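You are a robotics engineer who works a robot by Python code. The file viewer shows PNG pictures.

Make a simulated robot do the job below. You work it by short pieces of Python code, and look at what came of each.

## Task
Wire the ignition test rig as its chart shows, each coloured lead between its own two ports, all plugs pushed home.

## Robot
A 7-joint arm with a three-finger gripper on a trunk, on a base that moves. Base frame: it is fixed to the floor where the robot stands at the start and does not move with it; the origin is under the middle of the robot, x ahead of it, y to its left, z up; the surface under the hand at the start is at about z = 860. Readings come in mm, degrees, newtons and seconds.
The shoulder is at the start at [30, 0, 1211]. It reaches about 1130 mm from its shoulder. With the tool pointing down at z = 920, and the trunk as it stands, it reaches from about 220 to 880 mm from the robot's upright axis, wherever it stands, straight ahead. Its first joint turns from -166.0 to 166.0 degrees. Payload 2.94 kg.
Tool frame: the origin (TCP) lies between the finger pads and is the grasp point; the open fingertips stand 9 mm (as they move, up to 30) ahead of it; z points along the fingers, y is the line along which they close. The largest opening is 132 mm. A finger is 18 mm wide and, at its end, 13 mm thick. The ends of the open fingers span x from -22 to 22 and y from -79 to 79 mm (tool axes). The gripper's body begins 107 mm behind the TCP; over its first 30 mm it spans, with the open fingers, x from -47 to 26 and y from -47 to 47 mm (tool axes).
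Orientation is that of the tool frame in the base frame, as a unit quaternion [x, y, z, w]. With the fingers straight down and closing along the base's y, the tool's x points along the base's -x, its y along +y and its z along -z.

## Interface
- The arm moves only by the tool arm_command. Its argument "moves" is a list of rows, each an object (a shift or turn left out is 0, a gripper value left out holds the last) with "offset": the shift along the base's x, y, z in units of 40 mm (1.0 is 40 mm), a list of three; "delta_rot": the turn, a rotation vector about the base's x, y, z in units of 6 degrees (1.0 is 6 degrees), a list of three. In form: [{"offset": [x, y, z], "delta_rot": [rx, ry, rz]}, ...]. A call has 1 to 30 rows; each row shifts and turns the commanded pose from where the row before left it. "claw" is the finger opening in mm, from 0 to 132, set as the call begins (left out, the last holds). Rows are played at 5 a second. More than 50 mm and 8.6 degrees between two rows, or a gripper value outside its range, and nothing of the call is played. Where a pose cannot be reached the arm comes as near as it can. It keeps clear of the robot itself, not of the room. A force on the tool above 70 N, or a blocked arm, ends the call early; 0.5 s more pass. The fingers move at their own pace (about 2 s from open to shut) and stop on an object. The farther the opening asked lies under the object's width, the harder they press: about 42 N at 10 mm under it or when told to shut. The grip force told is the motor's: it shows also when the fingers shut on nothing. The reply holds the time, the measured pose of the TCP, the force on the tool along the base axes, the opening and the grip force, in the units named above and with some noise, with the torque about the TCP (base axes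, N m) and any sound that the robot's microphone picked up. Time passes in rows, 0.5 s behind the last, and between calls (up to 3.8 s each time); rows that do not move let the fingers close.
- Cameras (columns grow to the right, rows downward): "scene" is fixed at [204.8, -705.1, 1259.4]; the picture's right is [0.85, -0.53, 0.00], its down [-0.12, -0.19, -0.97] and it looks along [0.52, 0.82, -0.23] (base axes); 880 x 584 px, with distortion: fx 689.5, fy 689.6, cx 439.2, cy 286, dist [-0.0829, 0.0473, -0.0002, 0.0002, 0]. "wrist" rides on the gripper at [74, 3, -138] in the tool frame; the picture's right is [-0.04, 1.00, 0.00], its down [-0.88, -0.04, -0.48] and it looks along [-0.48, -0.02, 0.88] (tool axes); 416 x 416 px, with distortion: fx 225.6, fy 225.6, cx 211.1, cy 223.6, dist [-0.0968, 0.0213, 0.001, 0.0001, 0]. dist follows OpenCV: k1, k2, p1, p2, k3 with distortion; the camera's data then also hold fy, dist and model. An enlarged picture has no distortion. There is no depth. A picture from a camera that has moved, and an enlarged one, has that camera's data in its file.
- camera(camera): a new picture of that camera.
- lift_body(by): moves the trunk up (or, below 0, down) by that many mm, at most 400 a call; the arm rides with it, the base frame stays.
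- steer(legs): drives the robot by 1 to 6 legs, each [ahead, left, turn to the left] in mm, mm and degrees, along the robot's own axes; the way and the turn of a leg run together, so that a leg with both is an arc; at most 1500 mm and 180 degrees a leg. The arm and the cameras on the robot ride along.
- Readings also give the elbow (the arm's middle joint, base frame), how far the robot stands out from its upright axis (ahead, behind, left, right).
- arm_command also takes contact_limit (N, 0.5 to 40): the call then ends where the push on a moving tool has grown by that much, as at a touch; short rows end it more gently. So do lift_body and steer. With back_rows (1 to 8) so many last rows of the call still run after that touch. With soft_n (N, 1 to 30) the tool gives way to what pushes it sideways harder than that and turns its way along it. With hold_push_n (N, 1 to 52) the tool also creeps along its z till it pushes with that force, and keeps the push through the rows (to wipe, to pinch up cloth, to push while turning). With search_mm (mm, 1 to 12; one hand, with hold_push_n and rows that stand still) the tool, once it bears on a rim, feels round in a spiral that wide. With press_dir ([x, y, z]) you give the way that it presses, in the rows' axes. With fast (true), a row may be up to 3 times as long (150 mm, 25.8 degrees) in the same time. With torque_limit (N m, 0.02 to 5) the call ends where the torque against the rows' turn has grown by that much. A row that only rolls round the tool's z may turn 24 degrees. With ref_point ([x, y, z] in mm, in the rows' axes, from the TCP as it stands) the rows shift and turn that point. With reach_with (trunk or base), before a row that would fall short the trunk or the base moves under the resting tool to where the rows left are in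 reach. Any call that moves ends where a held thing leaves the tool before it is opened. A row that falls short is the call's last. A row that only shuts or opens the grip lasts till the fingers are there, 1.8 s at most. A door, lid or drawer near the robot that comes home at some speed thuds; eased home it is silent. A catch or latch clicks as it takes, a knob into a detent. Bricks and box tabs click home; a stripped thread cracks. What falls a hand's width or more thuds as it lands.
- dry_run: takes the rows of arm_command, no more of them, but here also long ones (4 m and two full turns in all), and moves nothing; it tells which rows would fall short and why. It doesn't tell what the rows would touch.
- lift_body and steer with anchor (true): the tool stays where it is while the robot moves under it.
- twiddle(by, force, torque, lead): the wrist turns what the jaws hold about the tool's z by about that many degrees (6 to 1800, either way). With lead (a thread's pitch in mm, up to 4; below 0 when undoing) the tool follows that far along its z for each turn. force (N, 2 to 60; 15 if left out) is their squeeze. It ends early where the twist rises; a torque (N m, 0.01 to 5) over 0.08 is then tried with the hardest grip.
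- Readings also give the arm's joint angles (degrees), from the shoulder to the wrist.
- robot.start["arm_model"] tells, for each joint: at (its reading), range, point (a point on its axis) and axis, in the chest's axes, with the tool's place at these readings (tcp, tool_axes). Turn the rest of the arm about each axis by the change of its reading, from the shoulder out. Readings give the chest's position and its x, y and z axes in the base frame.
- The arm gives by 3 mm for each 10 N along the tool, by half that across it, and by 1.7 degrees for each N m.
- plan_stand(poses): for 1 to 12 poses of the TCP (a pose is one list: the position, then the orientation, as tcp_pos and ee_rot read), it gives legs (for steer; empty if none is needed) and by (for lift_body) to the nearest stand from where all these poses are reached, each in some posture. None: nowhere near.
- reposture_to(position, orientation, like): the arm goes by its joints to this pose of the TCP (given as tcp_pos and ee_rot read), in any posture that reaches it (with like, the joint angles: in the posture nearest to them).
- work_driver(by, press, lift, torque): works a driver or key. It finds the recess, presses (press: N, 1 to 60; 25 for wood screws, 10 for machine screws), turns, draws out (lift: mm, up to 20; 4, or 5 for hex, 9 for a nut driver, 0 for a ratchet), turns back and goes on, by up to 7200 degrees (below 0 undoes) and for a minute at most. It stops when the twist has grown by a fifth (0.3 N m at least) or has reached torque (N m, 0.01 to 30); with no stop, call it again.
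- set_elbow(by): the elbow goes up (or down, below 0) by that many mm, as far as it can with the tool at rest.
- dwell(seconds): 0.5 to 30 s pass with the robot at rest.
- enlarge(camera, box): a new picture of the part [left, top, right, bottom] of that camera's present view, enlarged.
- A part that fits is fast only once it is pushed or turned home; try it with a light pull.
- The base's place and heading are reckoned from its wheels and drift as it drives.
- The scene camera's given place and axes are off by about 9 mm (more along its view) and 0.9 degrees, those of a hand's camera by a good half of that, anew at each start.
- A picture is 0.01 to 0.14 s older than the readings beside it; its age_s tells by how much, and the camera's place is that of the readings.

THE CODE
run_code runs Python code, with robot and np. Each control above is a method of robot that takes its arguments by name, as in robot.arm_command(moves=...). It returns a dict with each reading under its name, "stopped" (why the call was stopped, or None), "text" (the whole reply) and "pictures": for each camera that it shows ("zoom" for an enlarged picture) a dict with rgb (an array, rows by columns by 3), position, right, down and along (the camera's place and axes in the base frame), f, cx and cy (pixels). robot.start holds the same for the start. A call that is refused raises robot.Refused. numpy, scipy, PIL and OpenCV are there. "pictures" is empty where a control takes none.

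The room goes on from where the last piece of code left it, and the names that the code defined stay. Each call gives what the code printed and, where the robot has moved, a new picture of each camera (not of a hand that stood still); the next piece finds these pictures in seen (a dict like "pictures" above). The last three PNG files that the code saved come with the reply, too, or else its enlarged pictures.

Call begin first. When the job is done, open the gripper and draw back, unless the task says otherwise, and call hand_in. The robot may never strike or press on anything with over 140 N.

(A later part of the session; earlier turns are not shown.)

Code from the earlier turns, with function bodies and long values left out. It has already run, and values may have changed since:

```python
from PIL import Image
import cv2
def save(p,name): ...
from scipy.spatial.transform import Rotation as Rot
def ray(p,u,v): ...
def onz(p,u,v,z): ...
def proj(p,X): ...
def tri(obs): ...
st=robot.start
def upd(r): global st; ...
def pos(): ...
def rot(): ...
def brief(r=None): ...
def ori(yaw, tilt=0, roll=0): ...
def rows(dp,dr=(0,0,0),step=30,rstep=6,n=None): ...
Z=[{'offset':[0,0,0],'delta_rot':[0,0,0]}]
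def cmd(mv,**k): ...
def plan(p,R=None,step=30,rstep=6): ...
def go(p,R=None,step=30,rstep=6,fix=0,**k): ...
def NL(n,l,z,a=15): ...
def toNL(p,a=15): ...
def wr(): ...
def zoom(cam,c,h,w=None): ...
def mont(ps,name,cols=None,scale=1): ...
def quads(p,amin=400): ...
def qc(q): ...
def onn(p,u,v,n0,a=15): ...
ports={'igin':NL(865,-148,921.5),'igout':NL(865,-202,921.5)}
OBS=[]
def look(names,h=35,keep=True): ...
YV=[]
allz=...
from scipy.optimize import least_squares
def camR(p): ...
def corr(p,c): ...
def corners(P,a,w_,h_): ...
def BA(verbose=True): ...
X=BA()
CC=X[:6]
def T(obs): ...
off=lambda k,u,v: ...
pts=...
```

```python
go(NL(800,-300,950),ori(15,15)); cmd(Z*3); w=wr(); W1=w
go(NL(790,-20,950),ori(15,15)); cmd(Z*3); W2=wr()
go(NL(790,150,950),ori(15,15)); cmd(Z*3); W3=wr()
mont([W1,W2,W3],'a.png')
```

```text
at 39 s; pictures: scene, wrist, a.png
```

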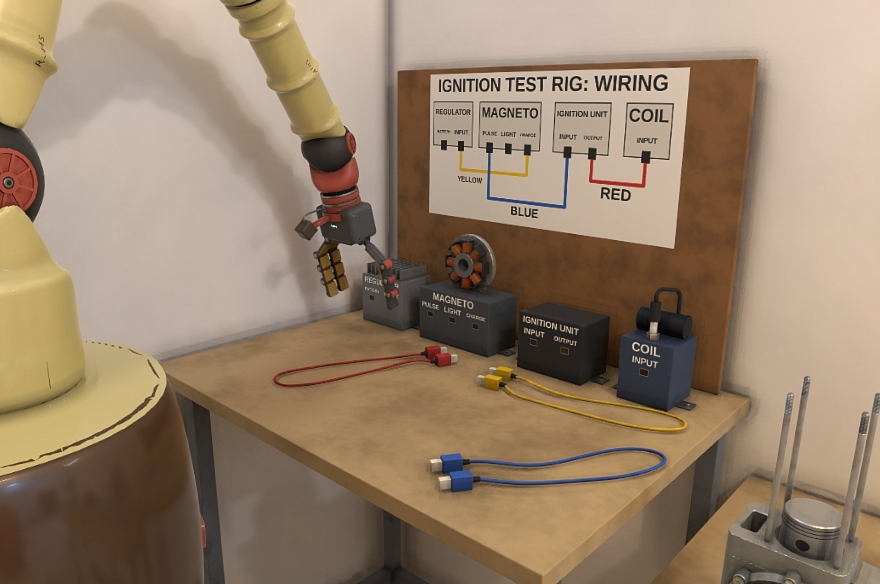

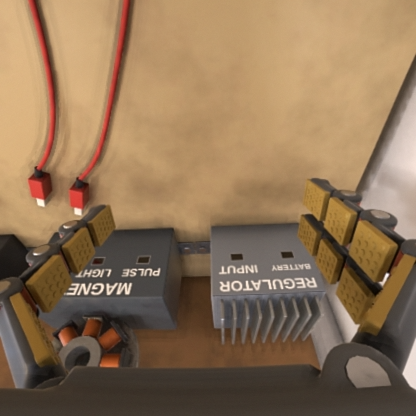

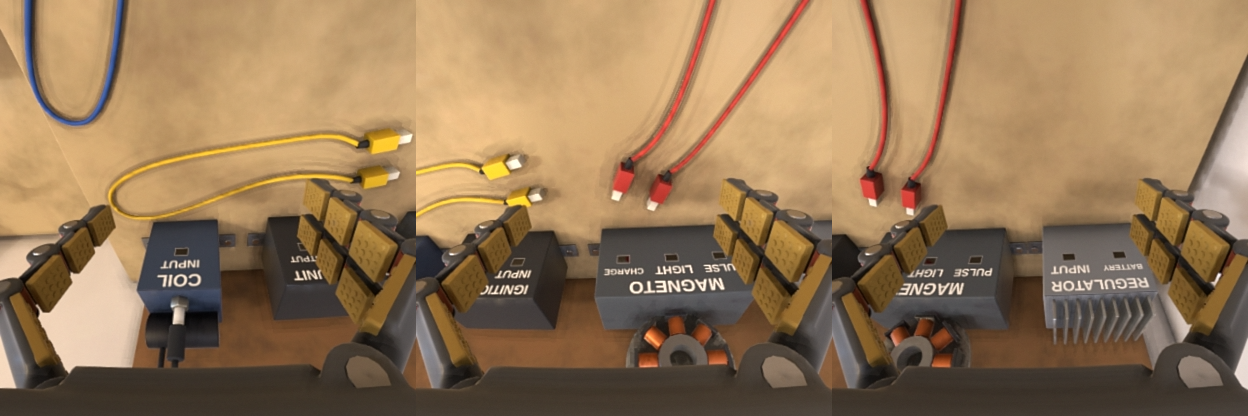

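```python
for n,p,uv in [('coil',W1,(181,251)),('charge',W2,(208,258)),('light',W2,(255,257)),('pulse',W3,(143,259)),('regin',W3,(237,257)),('batt',W3,(287,255))]:
    ports[n]=onn(corr(p,CC),*uv,884.3); print(n,toNL(ports[n]))
def look(names,h=35,keep=True):
    w=wr(); zs=[]
    for n in names:
        c=proj(corr(w,CC),ports[n])
        if not(10<c[0]<406 and 10<c[1]<406): continue
        z=zoom('wrist',c,h); zs.append(z); zc=corr(z,CC)
        Q=quads(z); e=proj(zc,ports[n])
        Q=[q for q in Q if 0.7<cv2.contourArea(q.astype(np.float32))/cv2.contourArea(np.array([proj(zc,c) for c in corners(ports[n],15.3,13.65,9.8)],np.float32))<1.4]
        if not Q: print(n,'none'); continue
        q=min(Q,key=lambda q:np.linalg.norm(qc(q)-e))
        if np.linalg.norm(qc(q)-e)>60: print(n,'far'); continue
        print(n,'off px',qc(q)-e,toNL(onn(zc,*qc(q),toNL(ports[n])[0])))
        if keep: OBS.append((n,z,q))
    return w,zs
look(['regin','pulse','batt'])
for p,R,nm in [(NL(830,150,925),ori(15,30),['regin','pulse','batt']),(NL(825,130,930),ori(15,0),['regin','pulse']),(NL(820,20,930),ori(15,0),['charge','pulse','light']),(NL(830,20,925),ori(15,30),['charge','pulse','light']),(NL(800,-70,940),ori(15,15),['charge','igin']),(NL(830,-280,925),ori(15,30),['coil','igout']),(NL(825,-320,930),ori(15,0),['coil'])]:
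    go(p,R); cmd(Z*3); brief()
    look(nm)
X=BA(); CC=X[:6]
```

```text
coil [ 884.3  -333.32  911.24]
charge [884.3  -25.39 909.26]
light [884.3   25.55 910.12]
pulse [884.3   75.94 906.6 ]
regin [884.3  178.67 907.55]
batt [884.3  232.87 907.37]
regin off px [-0.64 -1.08] [884.3  178.55 907.3 ]
pulse off px [3.08 5.07] [884.3   76.77 907.83]
batt off px [ 0.97 -1.52] [884.3  233.12 907.01]
t 40.6 pos [765.0, 359.3, 925.5] q [-0.122, 0.959, 0.033, 0.255] F [-0.3, -0.4, 0.0] T [0.02, 0.05, 0.01] gap 131.3 0.0 stop None J [-36.8, 15.0, 56.5, 69.1, -44.4, 15.3, 62.7]
regin off px [5.13 9.6 ] [884.3  179.29 909.21]
pulse off px [12.68 15.89] [884.3   78.46 909.53]
batt none
t 43.4 pos [762.5, 339.4, 930.3] q [-0.13, 0.991, 0.001, 0.003] F [0.0, 0.6, 0.1] T [0.01, 0.01, -0.03] gap 132.0 0.0 stop None J [-31.4, 36.2, 27.6, 68.2, 0.1, 47.2, 16.0]
regin off px [11.71 -8.35] [884.3  180.86 905.69]
pulse off px [14.63 -0.78] [884.3   78.24 906.51]
t 45.5 pos [786.7, 230.2, 932.6] q [-0.131, 0.991, -0.001, 0.0] F [0.5, -0.8, 1.2] T [0.01, -0.01, -0.02] gap 132.1 0.1 stop None J [-22.3, 32.6, 29.4, 72.4, -0.1, 45.3, 7.0]
charge off px [-3.06 -3.35] [884.3  -26.05 908.46]
pulse off px [21.2   4.93] [884.3   78.88 907.89]
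light off px [ 5.02 -8.56] [884.3   26.35 908.2 ]
t 48.2 pos [795.4, 234.9, 923.9] q [-0.127, 0.958, 0.034, 0.256] F [0.9, 0.1, 0.2] T [-0.02, 0.01, -0.01] gap 131.6 0.0 stop None J [-24.1, 10.7, 57.9, 75.6, -36.0, 7.2, 43.3]
charge off px [-7.96  2.75] [884.3  -26.6  909.71]
pulse off px [14.95 15.27] [884.3   77.81 909.38]
light off px [-0.26 -3.57] [884.3   25.52 909.51]
t 50.2 pos [791.8, 140.9, 938.5] q [-0.127, 0.983, 0.017, 0.129] F [-0.3, 0.1, -0.1] T [-0.02, 0.0, 0.02] gap 131.6 0.0 stop None J [-14.7, 26.4, 24.6, 94.1, 0.8, 19.6, -1.2]
charge off px [-4.99 -0.01] [884.3  -26.24 909.23]
igin off px [-3.07  2.14] [ 884.13 -145.08  910.08]
t 53.7 pos [873.7, -57.4, 927.9] q [-0.13, 0.957, 0.034, 0.257] F [-0.2, 0.5, -0.1] T [-0.04, -0.01, -0.01] gap 131.6 0.0 stop None J [7.0, 17.2, 51.9, 73.1, 49.7, 14.6, -68.8]
coil off px [-0.77 -6.29] [ 884.3  -333.57  910.14]
igout none
t 56.4 pos [879.2, -95.2, 929.9] q [-0.13, 0.992, 0.0, -0.002] F [-1.3, 0.6, -0.1] T [-0.04, 0.0, -0.02] gap 132.0 0.0 stop None J [5.8, 42.3, 20.2, 68.1, 0.0, 49.1, -21.0]
coil off px [-4.61  0.13] [ 884.3  -334.01  911.21]
cam [ 2.79  1.35  7.04 -0.61 -0.07 -0.18] [0.48 0.61 0.29 0.12 0.08 0.06] yaw,w,h [15.39 13.66  9.82] [0.11 0.02 0.03]
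batt [790.45 451.83 910.53] [880.46 231.85 910.53] [0.7  0.66 0.69]
charge [859.8  203.31 910.7 ] [883.12 -26.15 910.7 ] [0.4  0.4  0.45]
coil [941.41 -93.61 910.62] [ 885.11 -334.08  910.62] [0.48 0.42 0.51]
igin [891.26  89.06 910.44] [ 883.94 -144.65  910.44] [0.31 0.38 0.44]
igout [906.89  33.39 910.18] [ 884.63 -202.47  910.18] [0.33 0.37 0.47]
light [845.9  253.42 910.85] [882.67  25.85 910.85] [0.47 0.43 0.51]
pulse [832.37 304.09 910.24] [882.71  78.29 910.24] [0.32 0.39 0.41]
regin [804.83 400.93 910.63] [881.18 178.96 910.63] [0.42 0.43 0.48]
[[-0.19 -0.24  0.72  1.02  0.36  0.22  0.06 -0.34 -0.25  0.   -0.19 -0.71 -0.54  0.71  0.73  0.02  0.03 -0.61 -0.73 -0.87 -0.57 -0.05 -0.43  0.29
   0.81  0.39  0.29  0.45 -0.15  0.14]
 [-0.07 -0.17  0.   -0.27  0.41  0.43 -0.49 -0.5  -0.46  0.51  0.58  0.07  0.08  0.27  0.43  0.01 -0.64 -0.63  0.38  0.76  0.07 -0.17 -0.   -0.11
  -0.37  0.02  0.   -0.39  0.39 -0.31]] 0.02182861522129031
at 56 s; pictures: scene, wrist, 131_zoom.png, 132_zoom.png, 136_zoom.png
```

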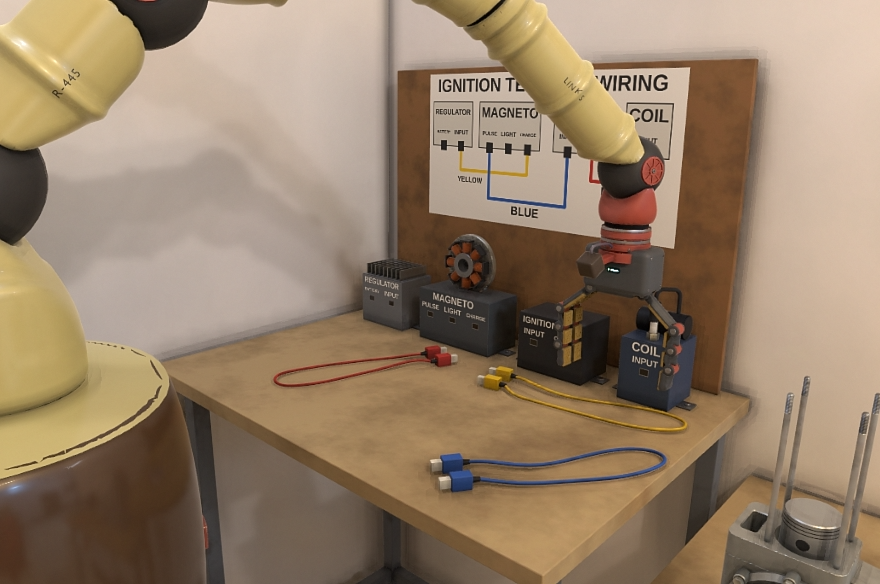

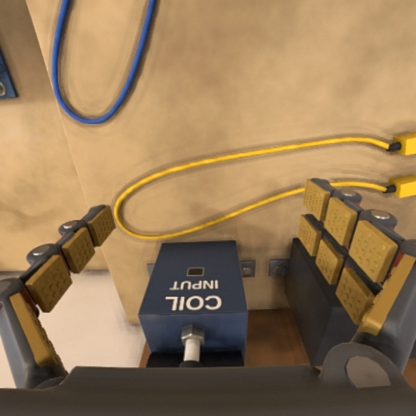

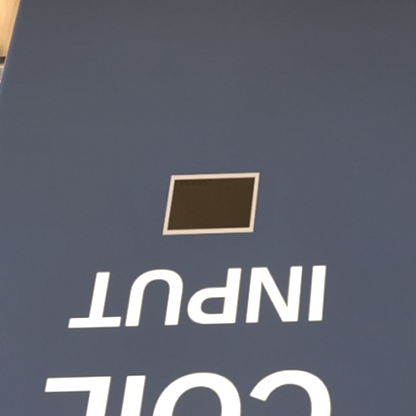

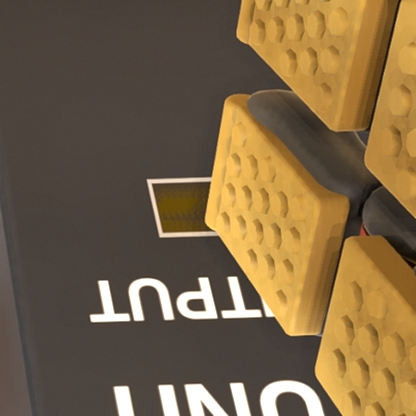

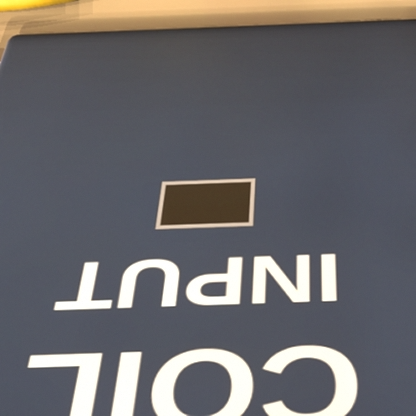

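```python
go([800,70,930],ori(20,0)); cmd(Z*3)
go([830,70,930],ori(20,-10)); cmd(Z*3);brief()
w=wr(); wc=corr(w,CC)
A1=zoom('wrist',proj(wc,(793,74,868)),35);A2=zoom('wrist',proj(wc,(828,88,868)),35)
go([790,200,930],ori(10,-10)); cmd(Z*3);brief()
w=wr(); wc=corr(w,CC)
A3=zoom('wrist',proj(wc,(783,195,868)),35);A4=zoom('wrist',proj(wc,(787,232,868)),35)
mont([A1,A2,A3,A4],'a.png',2,1.5)
```

```text
t 61.4 pos [829.2, 68.6, 931.9] q [-0.173, 0.981, -0.015, -0.087] F [-0.7, 0.2, -0.5] T [-0.02, 0.05, -0.05] gap 131.7 0.0 stop None J [-8.8, 42.4, 19.8, 68.7, -2.2, 58.6, -10.3]
t 63.7 pos [792.3, 200.7, 929.7] q [-0.087, 0.992, -0.006, -0.087] F [0.6, 0.1, -0.2] T [0.0, 0.01, -0.03] gap 131.7 0.0 stop None J [-19.0, 41.6, 20.5, 69.5, 2.0, 57.9, 7.5]
at 64 s; pictures: scene, wrist, a.png
```

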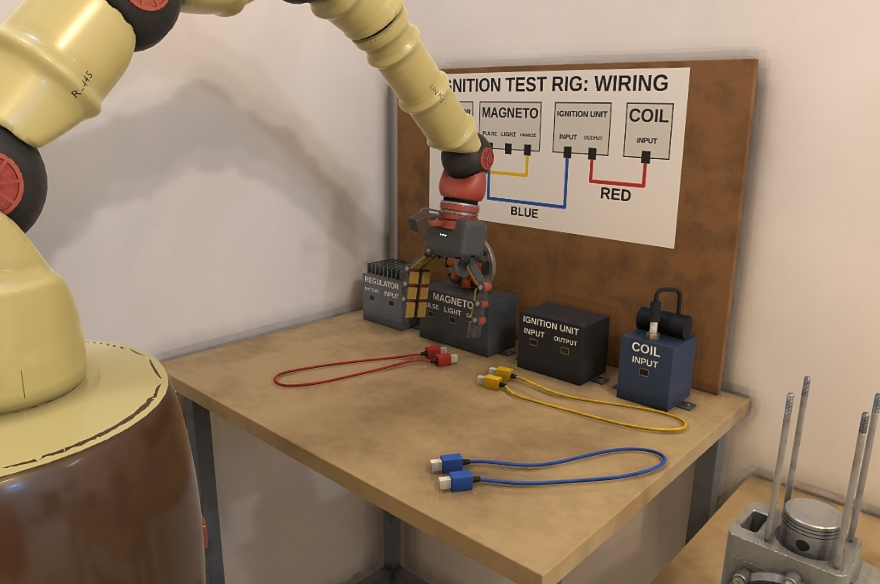

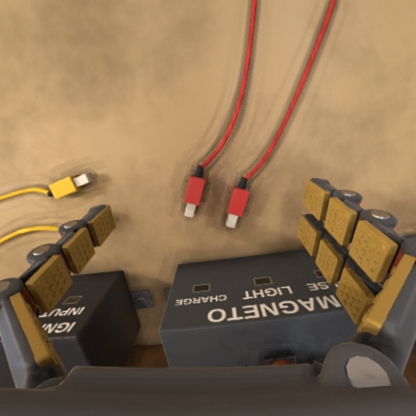

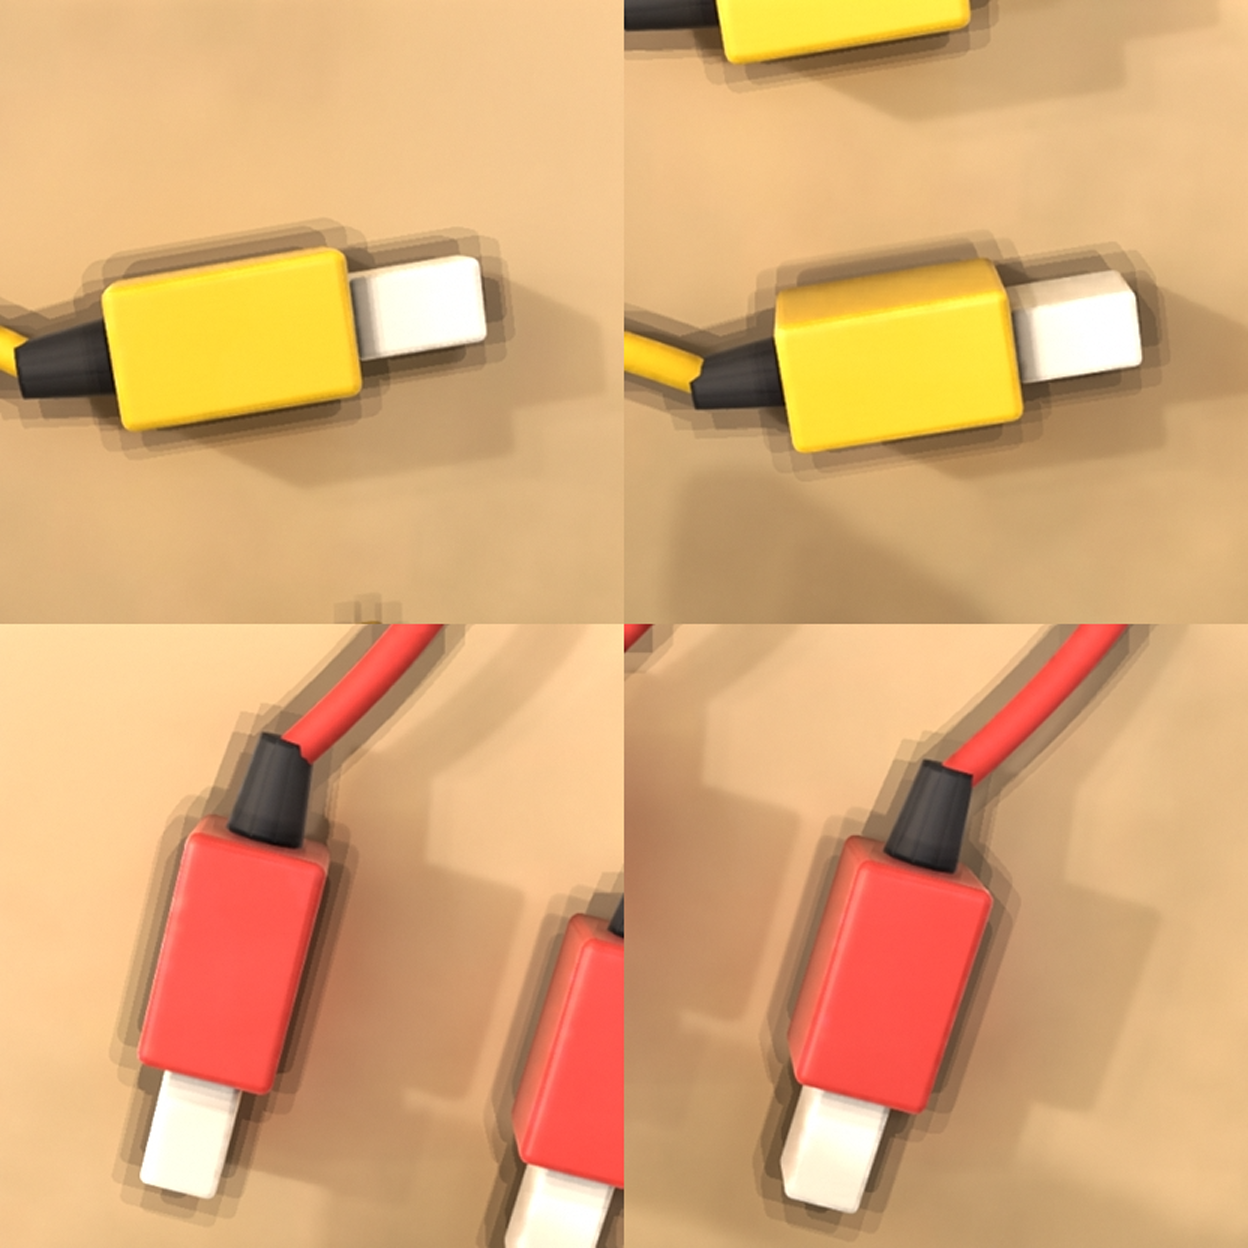

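```python
from scipy import ndimage as ndi
def cmask(p,col):
    h=cv2.cvtColor(p['rgb'],cv2.COLOR_RGB2HSV).astype(float); H,S_,V=h[...,0]*2,h[...,1]/255,h[...,2]/255
    if col=='y': m=(H>36)&(H<62)&(S_>0.62)&(V>0.45)
    if col=='r': m=((H<14)|(H>345))&(S_>0.5)&(V>0.3)
    if col=='b': m=(H>195)&(H<240)&(S_>0.35)&(V>0.25)
    if col=='w': m=(S_<0.24)&(V>0.55)
    return m
def blob(m,c,op=5):
    m=cv2.morphologyEx(m.astype(np.uint8),cv2.MORPH_OPEN,cv2.getStructuringElement(cv2.MORPH_ELLIPSE,(op,op)))
    L,n=ndi.label(m)
    if n==0: return None
    sz=ndi.sum(m,L,range(1,n+1)); best=None
    for i in range(n):
        if sz[i]<150: continue
        y,x=np.nonzero(L==i+1); d=np.hypot(x-c[0],y-c[1]).min()+0.2*np.hypot(x.mean()-c[0],y.mean()-c[1])
        if best is None or d<best[0]: best=(d,np.c_[x,y])
    return None if best is None else cv2.convexHull(best[1])[:,0].astype(float)
def projN(p,X):
    X=np.atleast_2d(X)-p['position']; c=X@camR(p)
    x,y=c[:,0]/c[:,2],c[:,1]/c[:,2]
    if p.get('dist') is not None:
        k1,k2,p1,p2,k3=p['dist']; r2=x*x+y*y; k=1+k1*r2+k2*r2*r2
        x,y=x*k+2*p1*x*y+p2*(r2+2*x*x), y*k+p1*(r2+2*y*y)+2*p2*x*y
    return np.c_[p['f']*x+p['cx'],p.get('fy',p['f'])*y+p['cy']],c[:,2]
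SG=np.array([[i,j,k] for i in(-1,1) for j in(-1,1) for k in(-1,1)])
ang=np.radians(np.arange(0,360,7.5)); DIR=np.c_[np.cos(ang),np.sin(ang)]
# plug frame: origin body centre, x to the nose, y thin, z wide
def supp(p,P,R,D):
    L,Wd,H,l,w_,h_,r1,r2=D
    b,db=projN(p,P+R.apply(SG*(np.array([L,Wd,H])/2-r1)))
    n,dn=projN(p,P+R.apply(SG*(np.array([l,w_,h_])/2-r2)+[L/2+l/2,0,0]))
    sb=(b@DIR.T+(r1*p['f']/db)[:,None]).max(0); sn=(n@DIR.T+(r2*p['f']/dn)[:,None]).max(0)
    return sb,sn,b,n
def sil(p,P,R,col,D):
    c,_=projN(p,[P,P+R.apply([D[0]/2+D[3]*.6,0,0])])
    return blob(cmask(p,col),c[0]),blob(cmask(p,'w'),c[1])
def silres(p,hb,hn,P,R,D):
    sb,sn,b,n=supp(p,P,R,D); sc=np.linalg.norm(P-p['position'])/p['f']
    ob=(hb@DIR.T).max(0)+.5; out=[(sb-ob)*sc]
    if hn is not None:
        on=(hn@DIR.T).max(0)+.5; ax=n.mean(0)-b.mean(0); ax/=np.linalg.norm(ax)
        out.append((sn-on)*sc*(DIR@ax>-0.05))
    return np.concatenate(out)
def draw(p,P,R,D,hb=None,hn=None):
    im=p['rgb'].copy(); L,Wd,H,l,w_,h_=D[:6]
    for pts in (SG*np.array([L,Wd,H])/2,SG*np.array([l,w_,h_])/2+[L/2+l/2,0,0]):
        q,_=projN(p,P+R.apply(pts))
        for i in range(8):
            for j in range(i):
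                if np.abs(SG[i]-SG[j]).sum()==2: cv2.line(im,tuple((q[i]*16).astype(int)),tuple((q[j]*16).astype(int)),(0,200,0),1,cv2.LINE_AA,4)
    for h in (hb,hn):
        if h is not None: cv2.polylines(im,[h.astype(np.int32)],True,(255,0,255),1)
    return im
D=np.array([24,14,18,12,8,12,1.5,1.])
V=[corr(p,CC) for p in YV[:5]+[A1]]
P0=np.array([798,69,869.]);Rp=Rot.from_euler('z',115,degrees=True)
H_=[sil(p,P0,Rp,'y',D) for p in V]
def f(x):
    R=Rot.from_euler('ZYX',x[3:6],degrees=True)
    return np.concatenate([silres(p,*h,x[:3]+x[14+3*i:17+3*i],R,x[6:14]) for i,(p,h) in enumerate(zip(V,H_))]+[x[14:]*0.3])
s=least_squares(f,np.r_[P0,115,0,0,D,np.zeros(18)],loss='soft_l1',f_scale=0.2); x=s.x; print(x[:6],x[6:14],x[14:],s.fun.std())
mont([draw(p,x[:3]+x[14+3*i:17+3*i],Rot.from_euler('ZYX',x[3:6],degrees=True),x[6:14],*h) for i,(p,h) in enumerate(zip(V,H_))],'a.png',3)
```

```text
[791.71  65.21 884.22 115.74  -6.29   3.17] [21.54 12.55 15.31 12.72  7.98  3.67  0.74  1.84] [-5.31 -4.45 -2.95  0.21 -8.13  1.52 -0.87  2.92 -0.94  1.99 -0.53  1.79 -1.1   0.38  0.35  4.5   1.73  0.13] 0.4509114651347054
at 64 s; pictures: a.png
```

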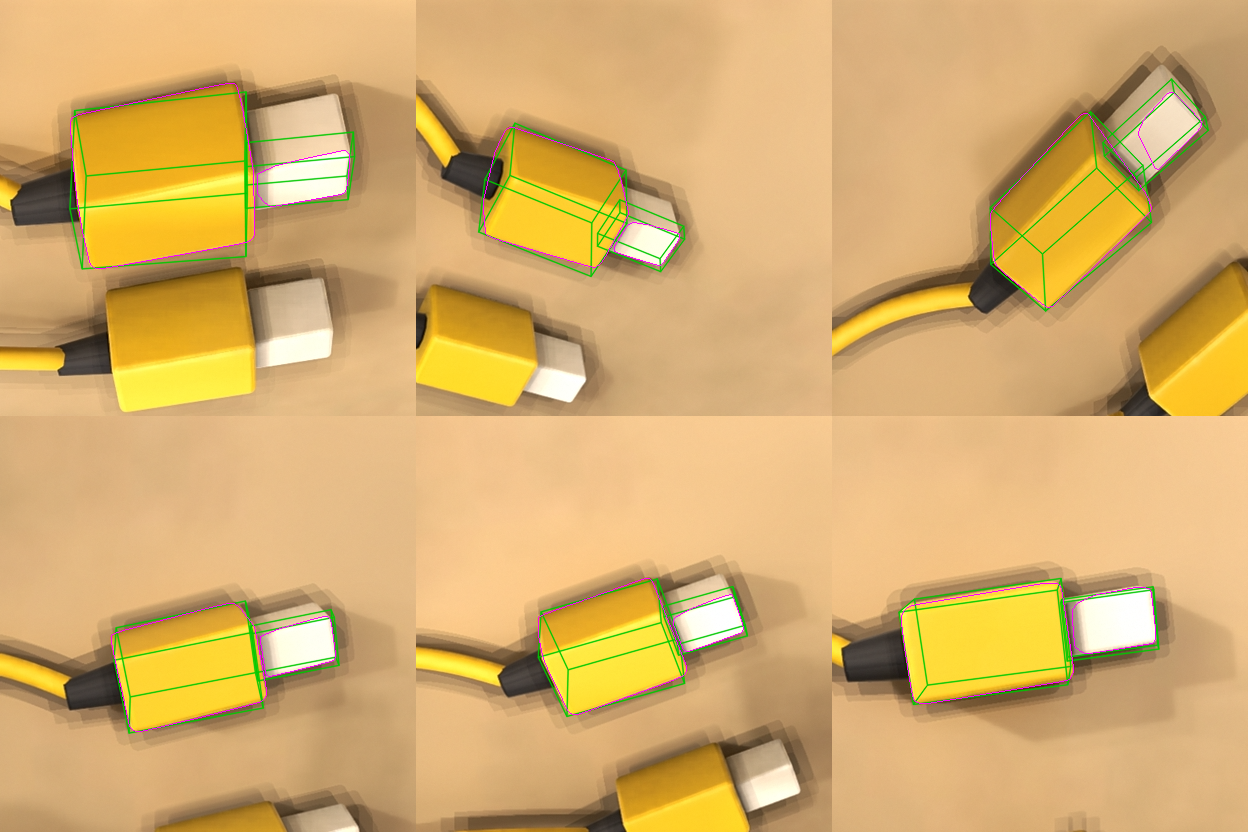

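```python
h=cv2.cvtColor(V[0]['rgb'],cv2.COLOR_RGB2HSV)
print(h[130,300],h[180,300],h[60,350],h[95,300],h[150,380],h[120,260])
def cmask(p,col):
    h=cv2.cvtColor(cv2.GaussianBlur(p['rgb'],(0,0),0.8),cv2.COLOR_RGB2HSV).astype(float); H,S_,V=h[...,0]*2,h[...,1]/255,h[...,2]/255
    if col=='y': m=(H>36)&(H<62)&(S_>0.62)&(V>0.45)
    if col=='r': m=((H<14)|(H>345))&(S_>0.5)&(V>0.3)
    if col=='b': m=(H>195)&(H<240)&(S_>0.35)&(V>0.25)
    if col=='w': m=(S_<0.33)&(V>0.55)
    return m
H_=[sil(p,P0,Rp,'y',D) for p in V]
def f(x):
    R=Rot.from_euler('ZYX',x[3:6],degrees=True)
    return np.concatenate([silres(p,*h,x[:3]+x[14+3*i:17+3*i],R,x[6:14]) for i,(p,h) in enumerate(zip(V,H_))]+[x[14:]*1.0])
s=least_squares(f,np.r_[P0,115,0,0,D,np.zeros(18)],loss='soft_l1',f_scale=0.5); x=s.x; print(x[:6],x[6:14],x[14:],s.fun.std())
mont([draw(p,x[:3]+x[14+3*i:17+3*i],Rot.from_euler('ZYX',x[3:6],degrees=True),x[6:14],*h) for i,(p,h) in enumerate(zip(V,H_))],'a.png',3)
```

```text
[ 16  76 237] [ 30  16 255] [ 17 113 231] [ 16 132 118] [ 16 119 184] [ 17 103 166]
[797.66  67.37 868.96 116.81   0.23  -1.03] [23.98 14.16 18.13 13.18  8.31 11.89  1.31  1.1 ] [-0.48 -0.65  0.09  0.25 -0.08 -0.29 -0.01 -0.03 -0.02  0.23  0.55  0.33  0.19  0.23 -0.3  -0.31 -0.07  0.16] 0.159132147157284
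at 64 s; pictures: a.png
```

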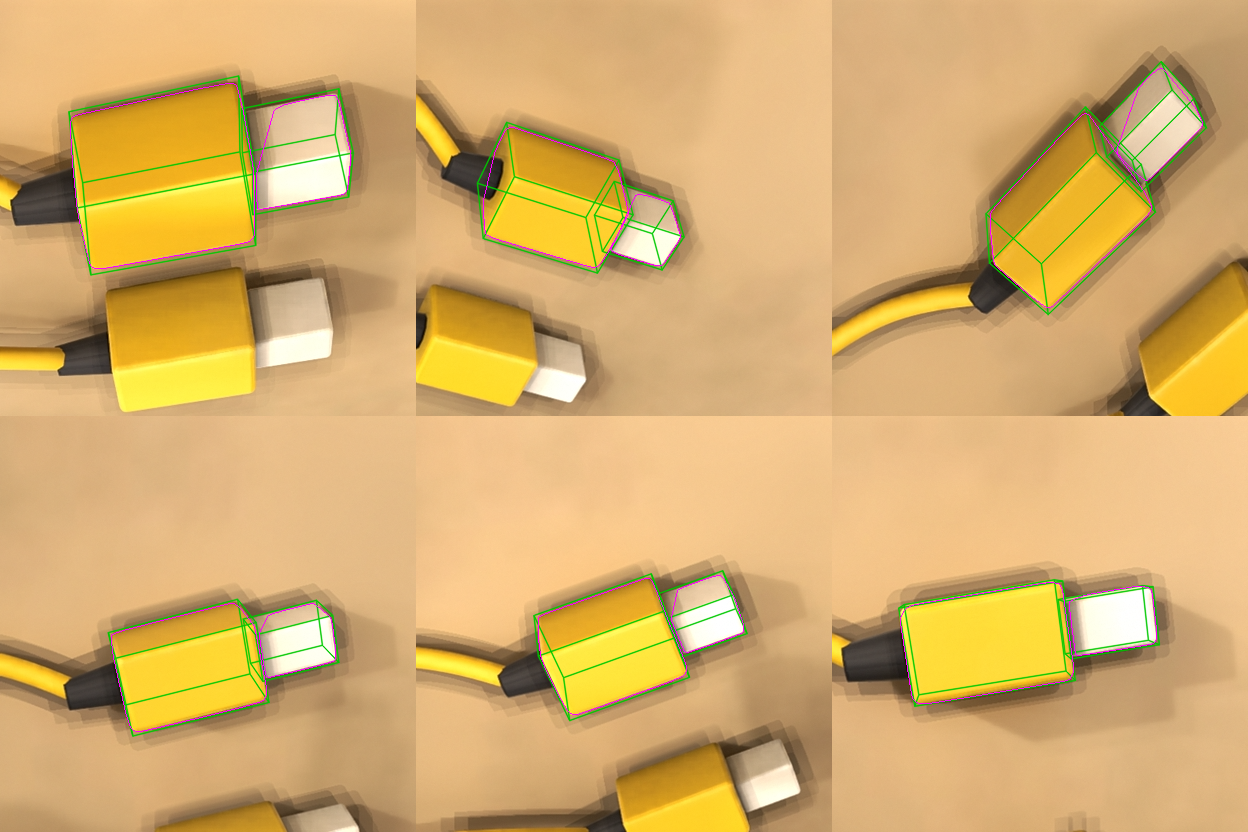

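```python
D=np.array([24,14.1,18.1,13.1,8.2,12,1.3,1.1])
go([690,30,930],ori(15),claw=18); cmd(Z*8)
for g in (18,34,56):
    go([690,30,900],ori(15),claw=g); cmd(Z*5); brief()
    r=cmd(rows([0,0,-26],n=26),contact_limit=3); brief()
    r=upd(robot.dwell(seconds=0.5)); brief()
    if g==18:
        S=robot.camera(camera='scene')['pictures']['scene']; z1=zoom('scene',proj(S,pos()),50,75)
        w=wr(); z2=zoom('wrist',(208,215),60)
    go([690,30,900])
save(z1,'a.png');mont([z2],'b.png',1,2)
```

```text
t 70.2 pos [687.5, 31.1, 896.1] q [-0.13, 0.992, 0.002, -0.001] F [-0.6, -0.2, 0.4] T [-0.04, -0.03, -0.01] gap 18.3 0.0 stop None J [-5.7, 21.1, 34.6, 96.3, 0.7, 27.7, -10.1]
t 73.0 pos [690.4, 33.4, 889.0] q [-0.13, 0.992, 0.002, -0.001] F [0.3, 0.0, -0.1] T [-0.04, 0.03, -0.01] gap 18.3 0.1 stop stopped in row 11: the force on the tool changed by as much as was asked; the commanded pose now lies on the row's line, as far along as the tool got J [-5.9, 21.9, 34.9, 95.8, 0.7, 27.2, -9.9]
t 73.5 pos [690.4, 33.4, 889.0] q [-0.13, 0.992, 0.002, -0.001] F [0.1, 0.7, -0.4] T [-0.01, -0.01, 0.01] gap 18.3 0.1 stop None J [-5.9, 21.9, 34.9, 95.8, 0.8, 27.1, -9.9]
t 76.3 pos [690.1, 29.4, 902.1] q [-0.131, 0.991, 0.0, 0.002] F [-0.1, -0.1, -0.7] T [0.02, -0.01, 0.02] gap 34.3 0.2 stop None J [-5.7, 20.4, 34.5, 96.7, -0.1, 27.9, -9.5]
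t 79.9 pos [688.7, 28.0, 890.6] q [-0.131, 0.991, 0.0, 0.002] F [0.5, -0.2, 0.2] T [0.02, -0.01, 0.03] gap 34.3 0.0 stop stopped in row 15: the force on the tool changed by as much as was asked; the commanded pose now lies on the row's line, as far along as the tool got J [-5.6, 21.5, 35.1, 96.2, -0.1, 26.8, -9.6]
t 80.4 pos [688.7, 27.9, 890.6] q [-0.131, 0.991, 0.0, 0.002] F [0.4, 0.0, -0.4] T [-0.02, 0.02, 0.02] gap 34.3 0.0 stop None J [-5.6, 21.5, 35.1, 96.2, -0.1, 26.7, -9.6]
t 83.0 pos [690.3, 29.8, 899.3] q [-0.13, 0.992, 0.002, -0.001] F [0.3, 0.8, 0.3] T [-0.01, 0.04, 0.02] gap 56.4 0.0 stop None J [-5.6, 21.0, 34.4, 96.1, 0.4, 28.4, -10.0]
t 86.4 pos [692.1, 28.9, 890.5] q [-0.13, 0.992, 0.001, 0.0] F [1.0, -0.3, 0.4] T [-0.02, -0.02, 0.03] gap 56.4 0.5 stop stopped in row 14: the force on the tool changed by as much as was asked; the commanded pose now lies on the row's line, as far along as the tool got J [-5.6, 22.1, 34.8, 95.5, 0.3, 27.5, -9.9]
t 86.9 pos [691.8, 28.8, 890.5] q [-0.13, 0.992, 0.001, 0.0] F [0.5, -0.2, 0.9] T [0.0, -0.06, 0.03] gap 56.4 0.1 stop None J [-5.6, 22.1, 34.8, 95.5, 0.3, 27.5, -9.9]
at 88 s; pictures: scene, wrist, a.png, b.png
```

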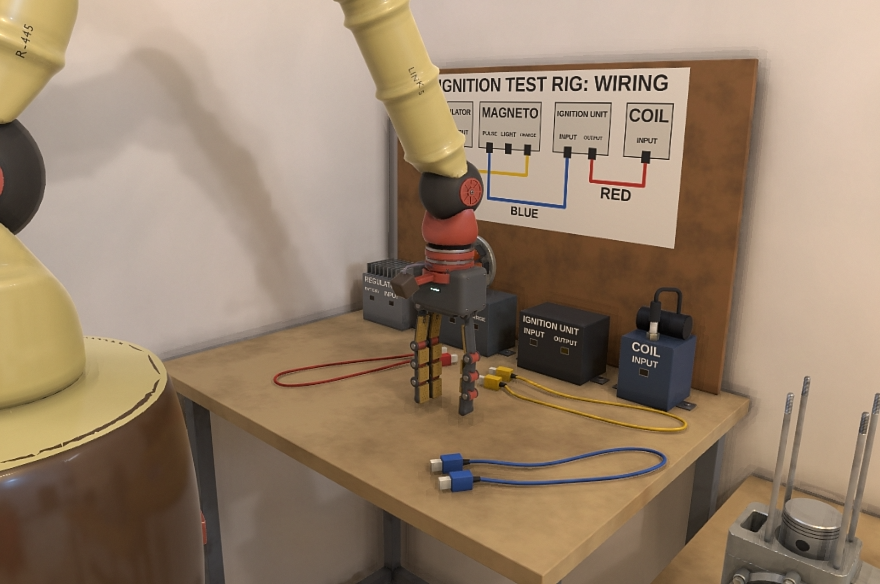

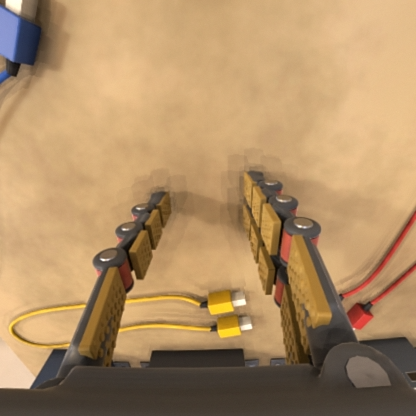

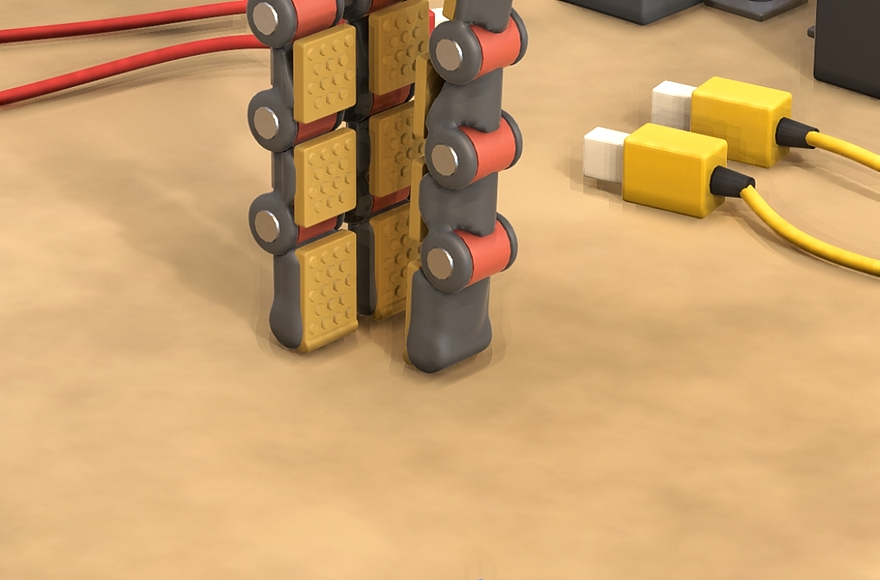

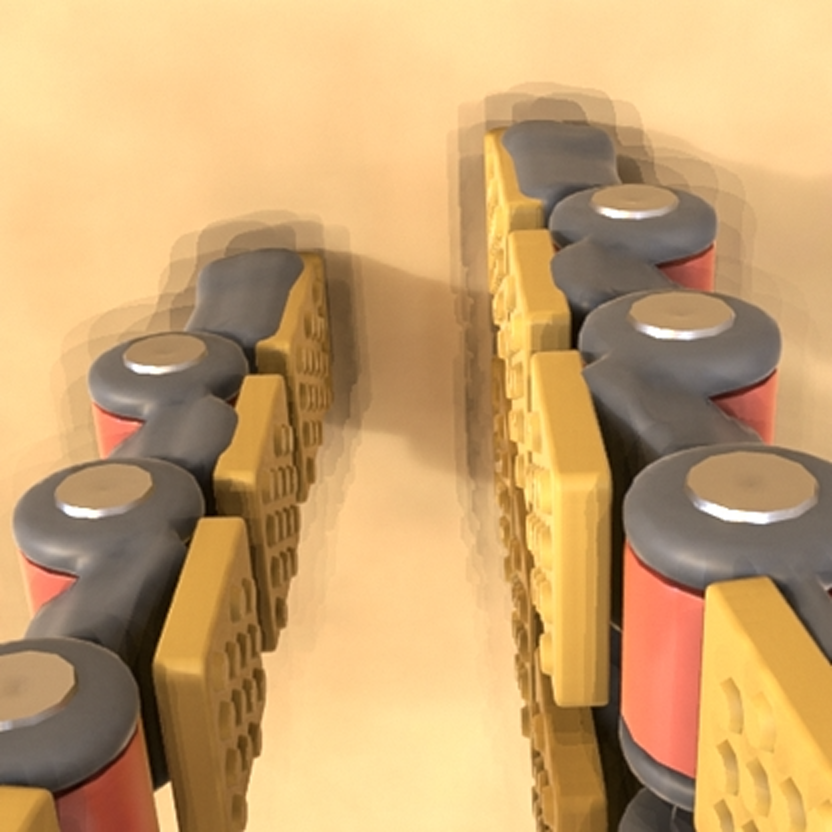

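```python
go([690,30,945],ori(15.4),claw=60)
go(NL(855,-145,942),ori(15.4)); cmd(Z*3); brief()
def portpose(n,h=35):
    w=wr(); c=proj(corr(w,CC),ports[n]); z=zoom('wrist',c,h); zc=corr(z,CC); Q=quads(z); e=proj(zc,ports[n])
    q=min(Q,key=lambda q:np.linalg.norm(qc(q)-e)); return z,q
acc=np.zeros(3); z0,q0=portpose('igin'); z0c=corr(z0,CC); p0=pos(); c0=z0['position']
def imgshift():
    z,q=portpose('igin'); zz=dict(z0c); zz['cx']=z['cx'];zz['cy']=z['cy'];zz['f']=z['f']
    return -(toNL(onn(zz,*qc(q),884))-toNL(onn(z0c,*qc(q0),884))), z
for d in [(0,0,0),(0,1,0),(0,1,0),(0,1,0),(0,-1,0),(0,-1,0),(0,-1,0),(0,0,1),(0,0,1),(0,0,-1),(0,0,-1),(0,20,0),(0,-20,0),(0,0,20),(0,0,-20),(0,0,0)]:
    cmd(rows(NL(*d))+Z*2); acc+=d
    try: s_,z=imgshift()
    except Exception as e: s_=None
    print(acc,'tcp',toNL(pos()-p0),'cam',toNL(z['position']-c0),'img',s_,'rot',np.degrees((rot()*ori(15.4).inv()).as_rotvec()),st['joint angles'])
mont([z0],'a.png')
```

```text
t 91.4 pos [863.1, 79.7, 940.4] q [-0.134, 0.991, 0.0, -0.001] F [0.9, -0.1, 0.8] T [0.03, -0.01, -0.01] gap 60.4 0.1 stop None J [-8.4, 39.6, 22.2, 69.6, 0.2, 48.5, -7.5]
[0. 0. 0.] tcp [ 0.1  -0.03 -0.1 ] cam [ 0.1  -0.03 -0.1 ] img [-0.   -0.04 -0.04] rot [-0.03  0.23  0.  ] [-8.4, 39.6, 22.2, 69.5, 0.2, 48.5, -7.5]
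[0. 1. 0.] tcp [ 0.62 -0.37 -1.  ] cam [0.97 0.15 1.2 ] img [ 0.    0.7  -0.02] rot [-0.03  0.23  0.  ] [-8.4, 39.5, 22.2, 69.6, 0.2, 48.5, -7.4]
[0. 2. 0.] tcp [0.23 0.87 0.2 ] cam [0.6  1.08 0.3 ] img [0.   1.35 0.07] rot [-0.03  0.23  0.  ] [-8.5, 39.5, 22.2, 69.6, 0.2, 48.5, -7.4]
[0. 3. 0.] tcp [ 0.67  2.51 -0.7 ] cam [1.3  2.14 1.1 ] img [-0.    2.19  0.15] rot [-0.03  0.23  0.  ] [-8.5, 39.5, 22.2, 69.6, 0.2, 48.5, -7.3]
[0. 2. 0.] tcp [-1.87  1.12  0.7 ] cam [0.13 0.48 1.2 ] img [-0.    1.4   0.31] rot [-0.02  0.11  0.  ] [-8.5, 39.3, 22.3, 69.8, 0.2, 48.4, -7.4]
[0. 1. 0.] tcp [-0.7   0.08  0.3 ] cam [-0.24 -0.14  1.1 ] img [ 0.    0.58 -1.44] rot [-0.03  0.23  0.  ] [-8.4, 39.3, 22.3, 69.8, 0.2, 48.4, -7.5]
[0. 0. 0.] tcp [-1.41 -0.24  0.4 ] cam [-0.68  0.18  1.2 ] img [ 0.    0.53 -0.28] rot [-0.03  0.23  0.  ] [-8.4, 39.4, 22.2, 69.7, 0.2, 48.5, -7.5]
[0. 0. 1.] tcp [-1.95 -0.72  1.4 ] cam [-0.51  0.03  2.4 ] img [-0.   -0.22  0.24] rot [-0.02  0.11  0.  ] [-8.3, 39.2, 22.3, 69.8, 0.2, 48.5, -7.5]
[0. 0. 2.] tcp [-2.08 -0.79  1.7 ] cam [-0.51  0.03  2.8 ] img [-0.   -0.29  0.21] rot [-0.03  0.23  0.  ] [-8.3, 39.2, 22.2, 69.8, 0.2, 48.6, -7.5]
[0. 0. 1.] tcp [-2.29 -0.83  1.1 ] cam [-0.82  0.01  2.1 ] img [-0.   -0.9  -0.47] rot [-0.03  0.23  0.  ] [-8.3, 39.2, 22.3, 69.9, 0.2, 48.5, -7.5]
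[0. 0. 0.] tcp [-0.18 -0.68  0.3 ] cam [-0.13 -0.48  2.  ] img [ 0.   -0.33 -0.76] rot [-0.03  0.23  0.  ] [-8.3, 39.3, 22.3, 69.7, 0.2, 48.5, -7.5]
[ 0. 20.  0.] tcp [-1.17 19.57  1.6 ] cam [-0.7  19.03  2.9 ] img [-0.   19.18  0.59] rot [-0.03  0.23  0.  ] [-9.9, 38.8, 22.4, 70.2, 0.2, 48.3, -5.9]
[0. 0. 0.] tcp [-2.71  1.86  1.3 ] cam [-1.31  1.28  2.7 ] img [ 0.    1.78 -2.75] rot [-0.03  0.23  0.  ] [-8.5, 38.9, 22.5, 70.1, 0.2, 48.3, -7.4]
[ 0.  0. 20.] tcp [-2.07 -0.38 21.5 ] cam [-0.92  1.59 22.1 ] img [-0.    1.02 17.02] rot [-0.03  0.23  0.  ] [-8.4, 37.6, 21.8, 70.4, 0.2, 50.0, -7.4]
[0. 0. 0.] tcp [-1.44 -0.34  1.6 ] cam [-0.87  0.23  4.  ] img [-0.    1.25 -0.34] rot [-0.03  0.23  0.  ] [-8.5, 39.1, 22.4, 69.8, 0.2, 48.6, -7.4]
[0. 0. 0.] tcp [-1.24 -0.39  1.5 ] cam [-0.68  0.18  4.  ] img [-0.    1.29  0.04] rot [-0.03  0.23  0.  ] [-8.5, 39.1, 22.4, 69.8, 0.2, 48.5, -7.4]
at 104 s; pictures: scene, wrist, a.png
```

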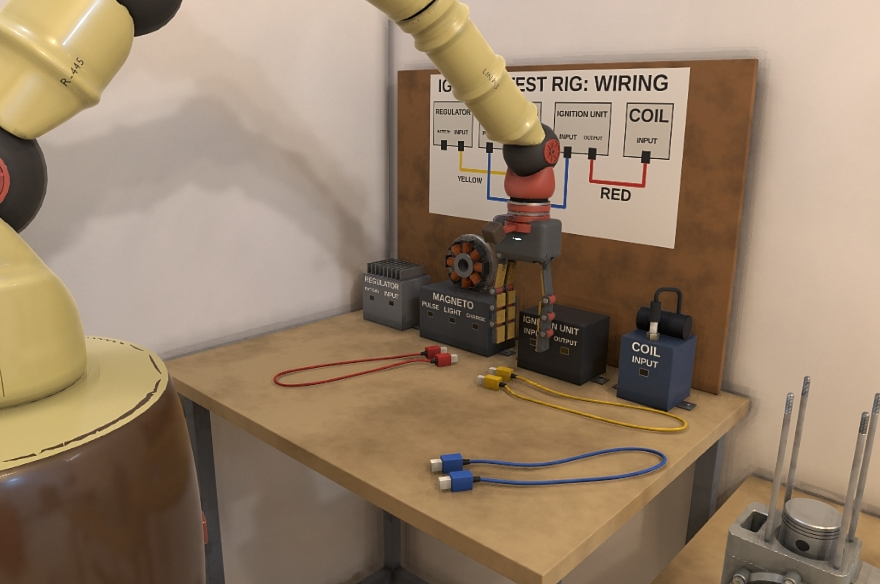

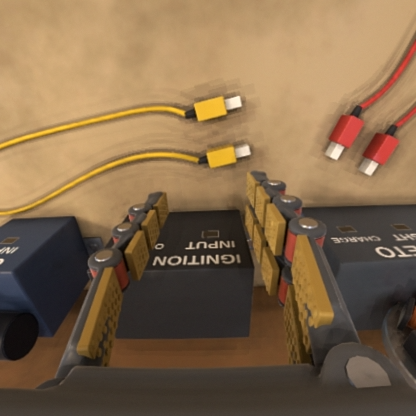

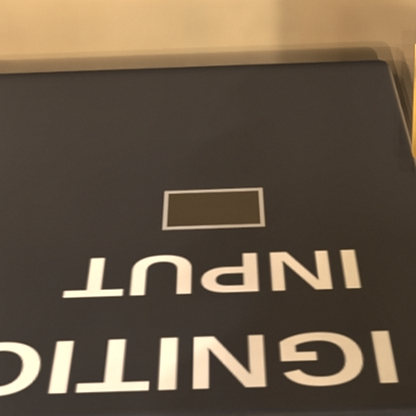

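```python
# mean camera mount in the tool frame
Ms=[(z['R'].inv().apply(z['position']-z['tcp']), (z['R'].inv()*Rot.from_matrix(camR(z)))) for n,z,q in OBS]
mp=np.mean([m[0] for m in Ms],0); mR=Rot.concatenate([m[1] for m in Ms]).mean(); print(mp,np.std([m[0] for m in Ms],0))
def toolcam(p):
    q=dict(p); q['position']=mp; q['right'],q['down'],q['along']=mR.as_matrix().T; return corr(q,CC)
def est(w=None):
    w=w or wr(); R=Rot.concatenate([rot(),Rot.from_matrix(camR(w))*mR.inv()]).mean()
    return (pos()+w['position']-R.apply(mp))/2,R
zt=toolcam(z2); im=cv2.resize(z2['rgb'],None,fx=2,fy=2,interpolation=cv2.INTER_CUBIC)
for (x0,x1,y) in [(-9,9,-9.15),(4,22,9.15),(-22,-4,9.15)]:
    q,_=projN(zt,np.array([[x0,y,29.5],[x1,y,29.5],[x1,y,5],[x0,y,5]]))
    cv2.polylines(im,[(q*2+.5).astype(np.int32)],True,(0,0,255),1,cv2.LINE_AA)
Image.fromarray(im).save('a.png')
# scene camera correction from ports + plugs
go(NL(790,-145,960),ori(15.4),claw=132)
go(NL(600,100,1000),ori(15.4))
S=robot.camera(camera='scene')['pictures']['scene']
so=[]
for n,uv in [('batt',(372,297)),('regin',(391,303)),('pulse',(430,313)),('light',(452,319)),('charge',(475,326)),('igin',(533,342)),('igout',(564,351)),('coil',(644,372))]:
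    z=zoom('scene',uv,48,73); Q=quads(z,200); e=proj(z,ray(S,*uv)[0]+1000*ray(S,*uv)[1])
    q=min(Q,key=lambda q:np.linalg.norm(qc(q)-e)); so.append((z,qc(q),ports[n])); print(n,qc(q)-e)
zy=zoom('scene',(492,382),48,73); Ry=Rot.from_euler('z',116.8,degrees=True); Py=np.array([797.7,67.4,869.])
c=proj(zy,ray(S,492,382)[0]+1000*ray(S,492,382)[1]); print(c)
def f(c): return np.concatenate([(proj(corr(z,c),P)-q)/z['f']*1000/0.5 for z,q,P in so]+[c[:3]/np.array([6,6,10]),c[3:]/0.6])
s=least_squares(f,np.zeros(6)); SC=s.x; print(SC,s.fun)
Image.fromarray(draw(corr(zy,SC),Py,Ry,D)).save('b.png')
save(zoom('scene',(560,300),100,150),'c.png')
```

```text
[  74.13    3.18 -137.77] [0.68 0.39 0.72]
batt [349.99 100.21]
regin [235.83  64.52]
pulse [1.63 4.34]
light [0.71 4.67]
charge [1.26 0.51]
igin [1.82 0.43]
igout [ 3.54 -1.68]
coil [-2.33  1.88]
[438.37 288.71]
[344.99  97.   219.03   4.09 -19.91   0.53] [-69.61 -18.74 -30.03  -8.34  54.71  15.26  39.78  10.25  26.25   6.88  -0.55   0.04  -9.05  -2.13 -11.73  -3.31  57.5   16.17  21.9    6.81 -33.18
   0.88]
at 109 s; pictures: scene, wrist, a.png, b.png, c.png
```

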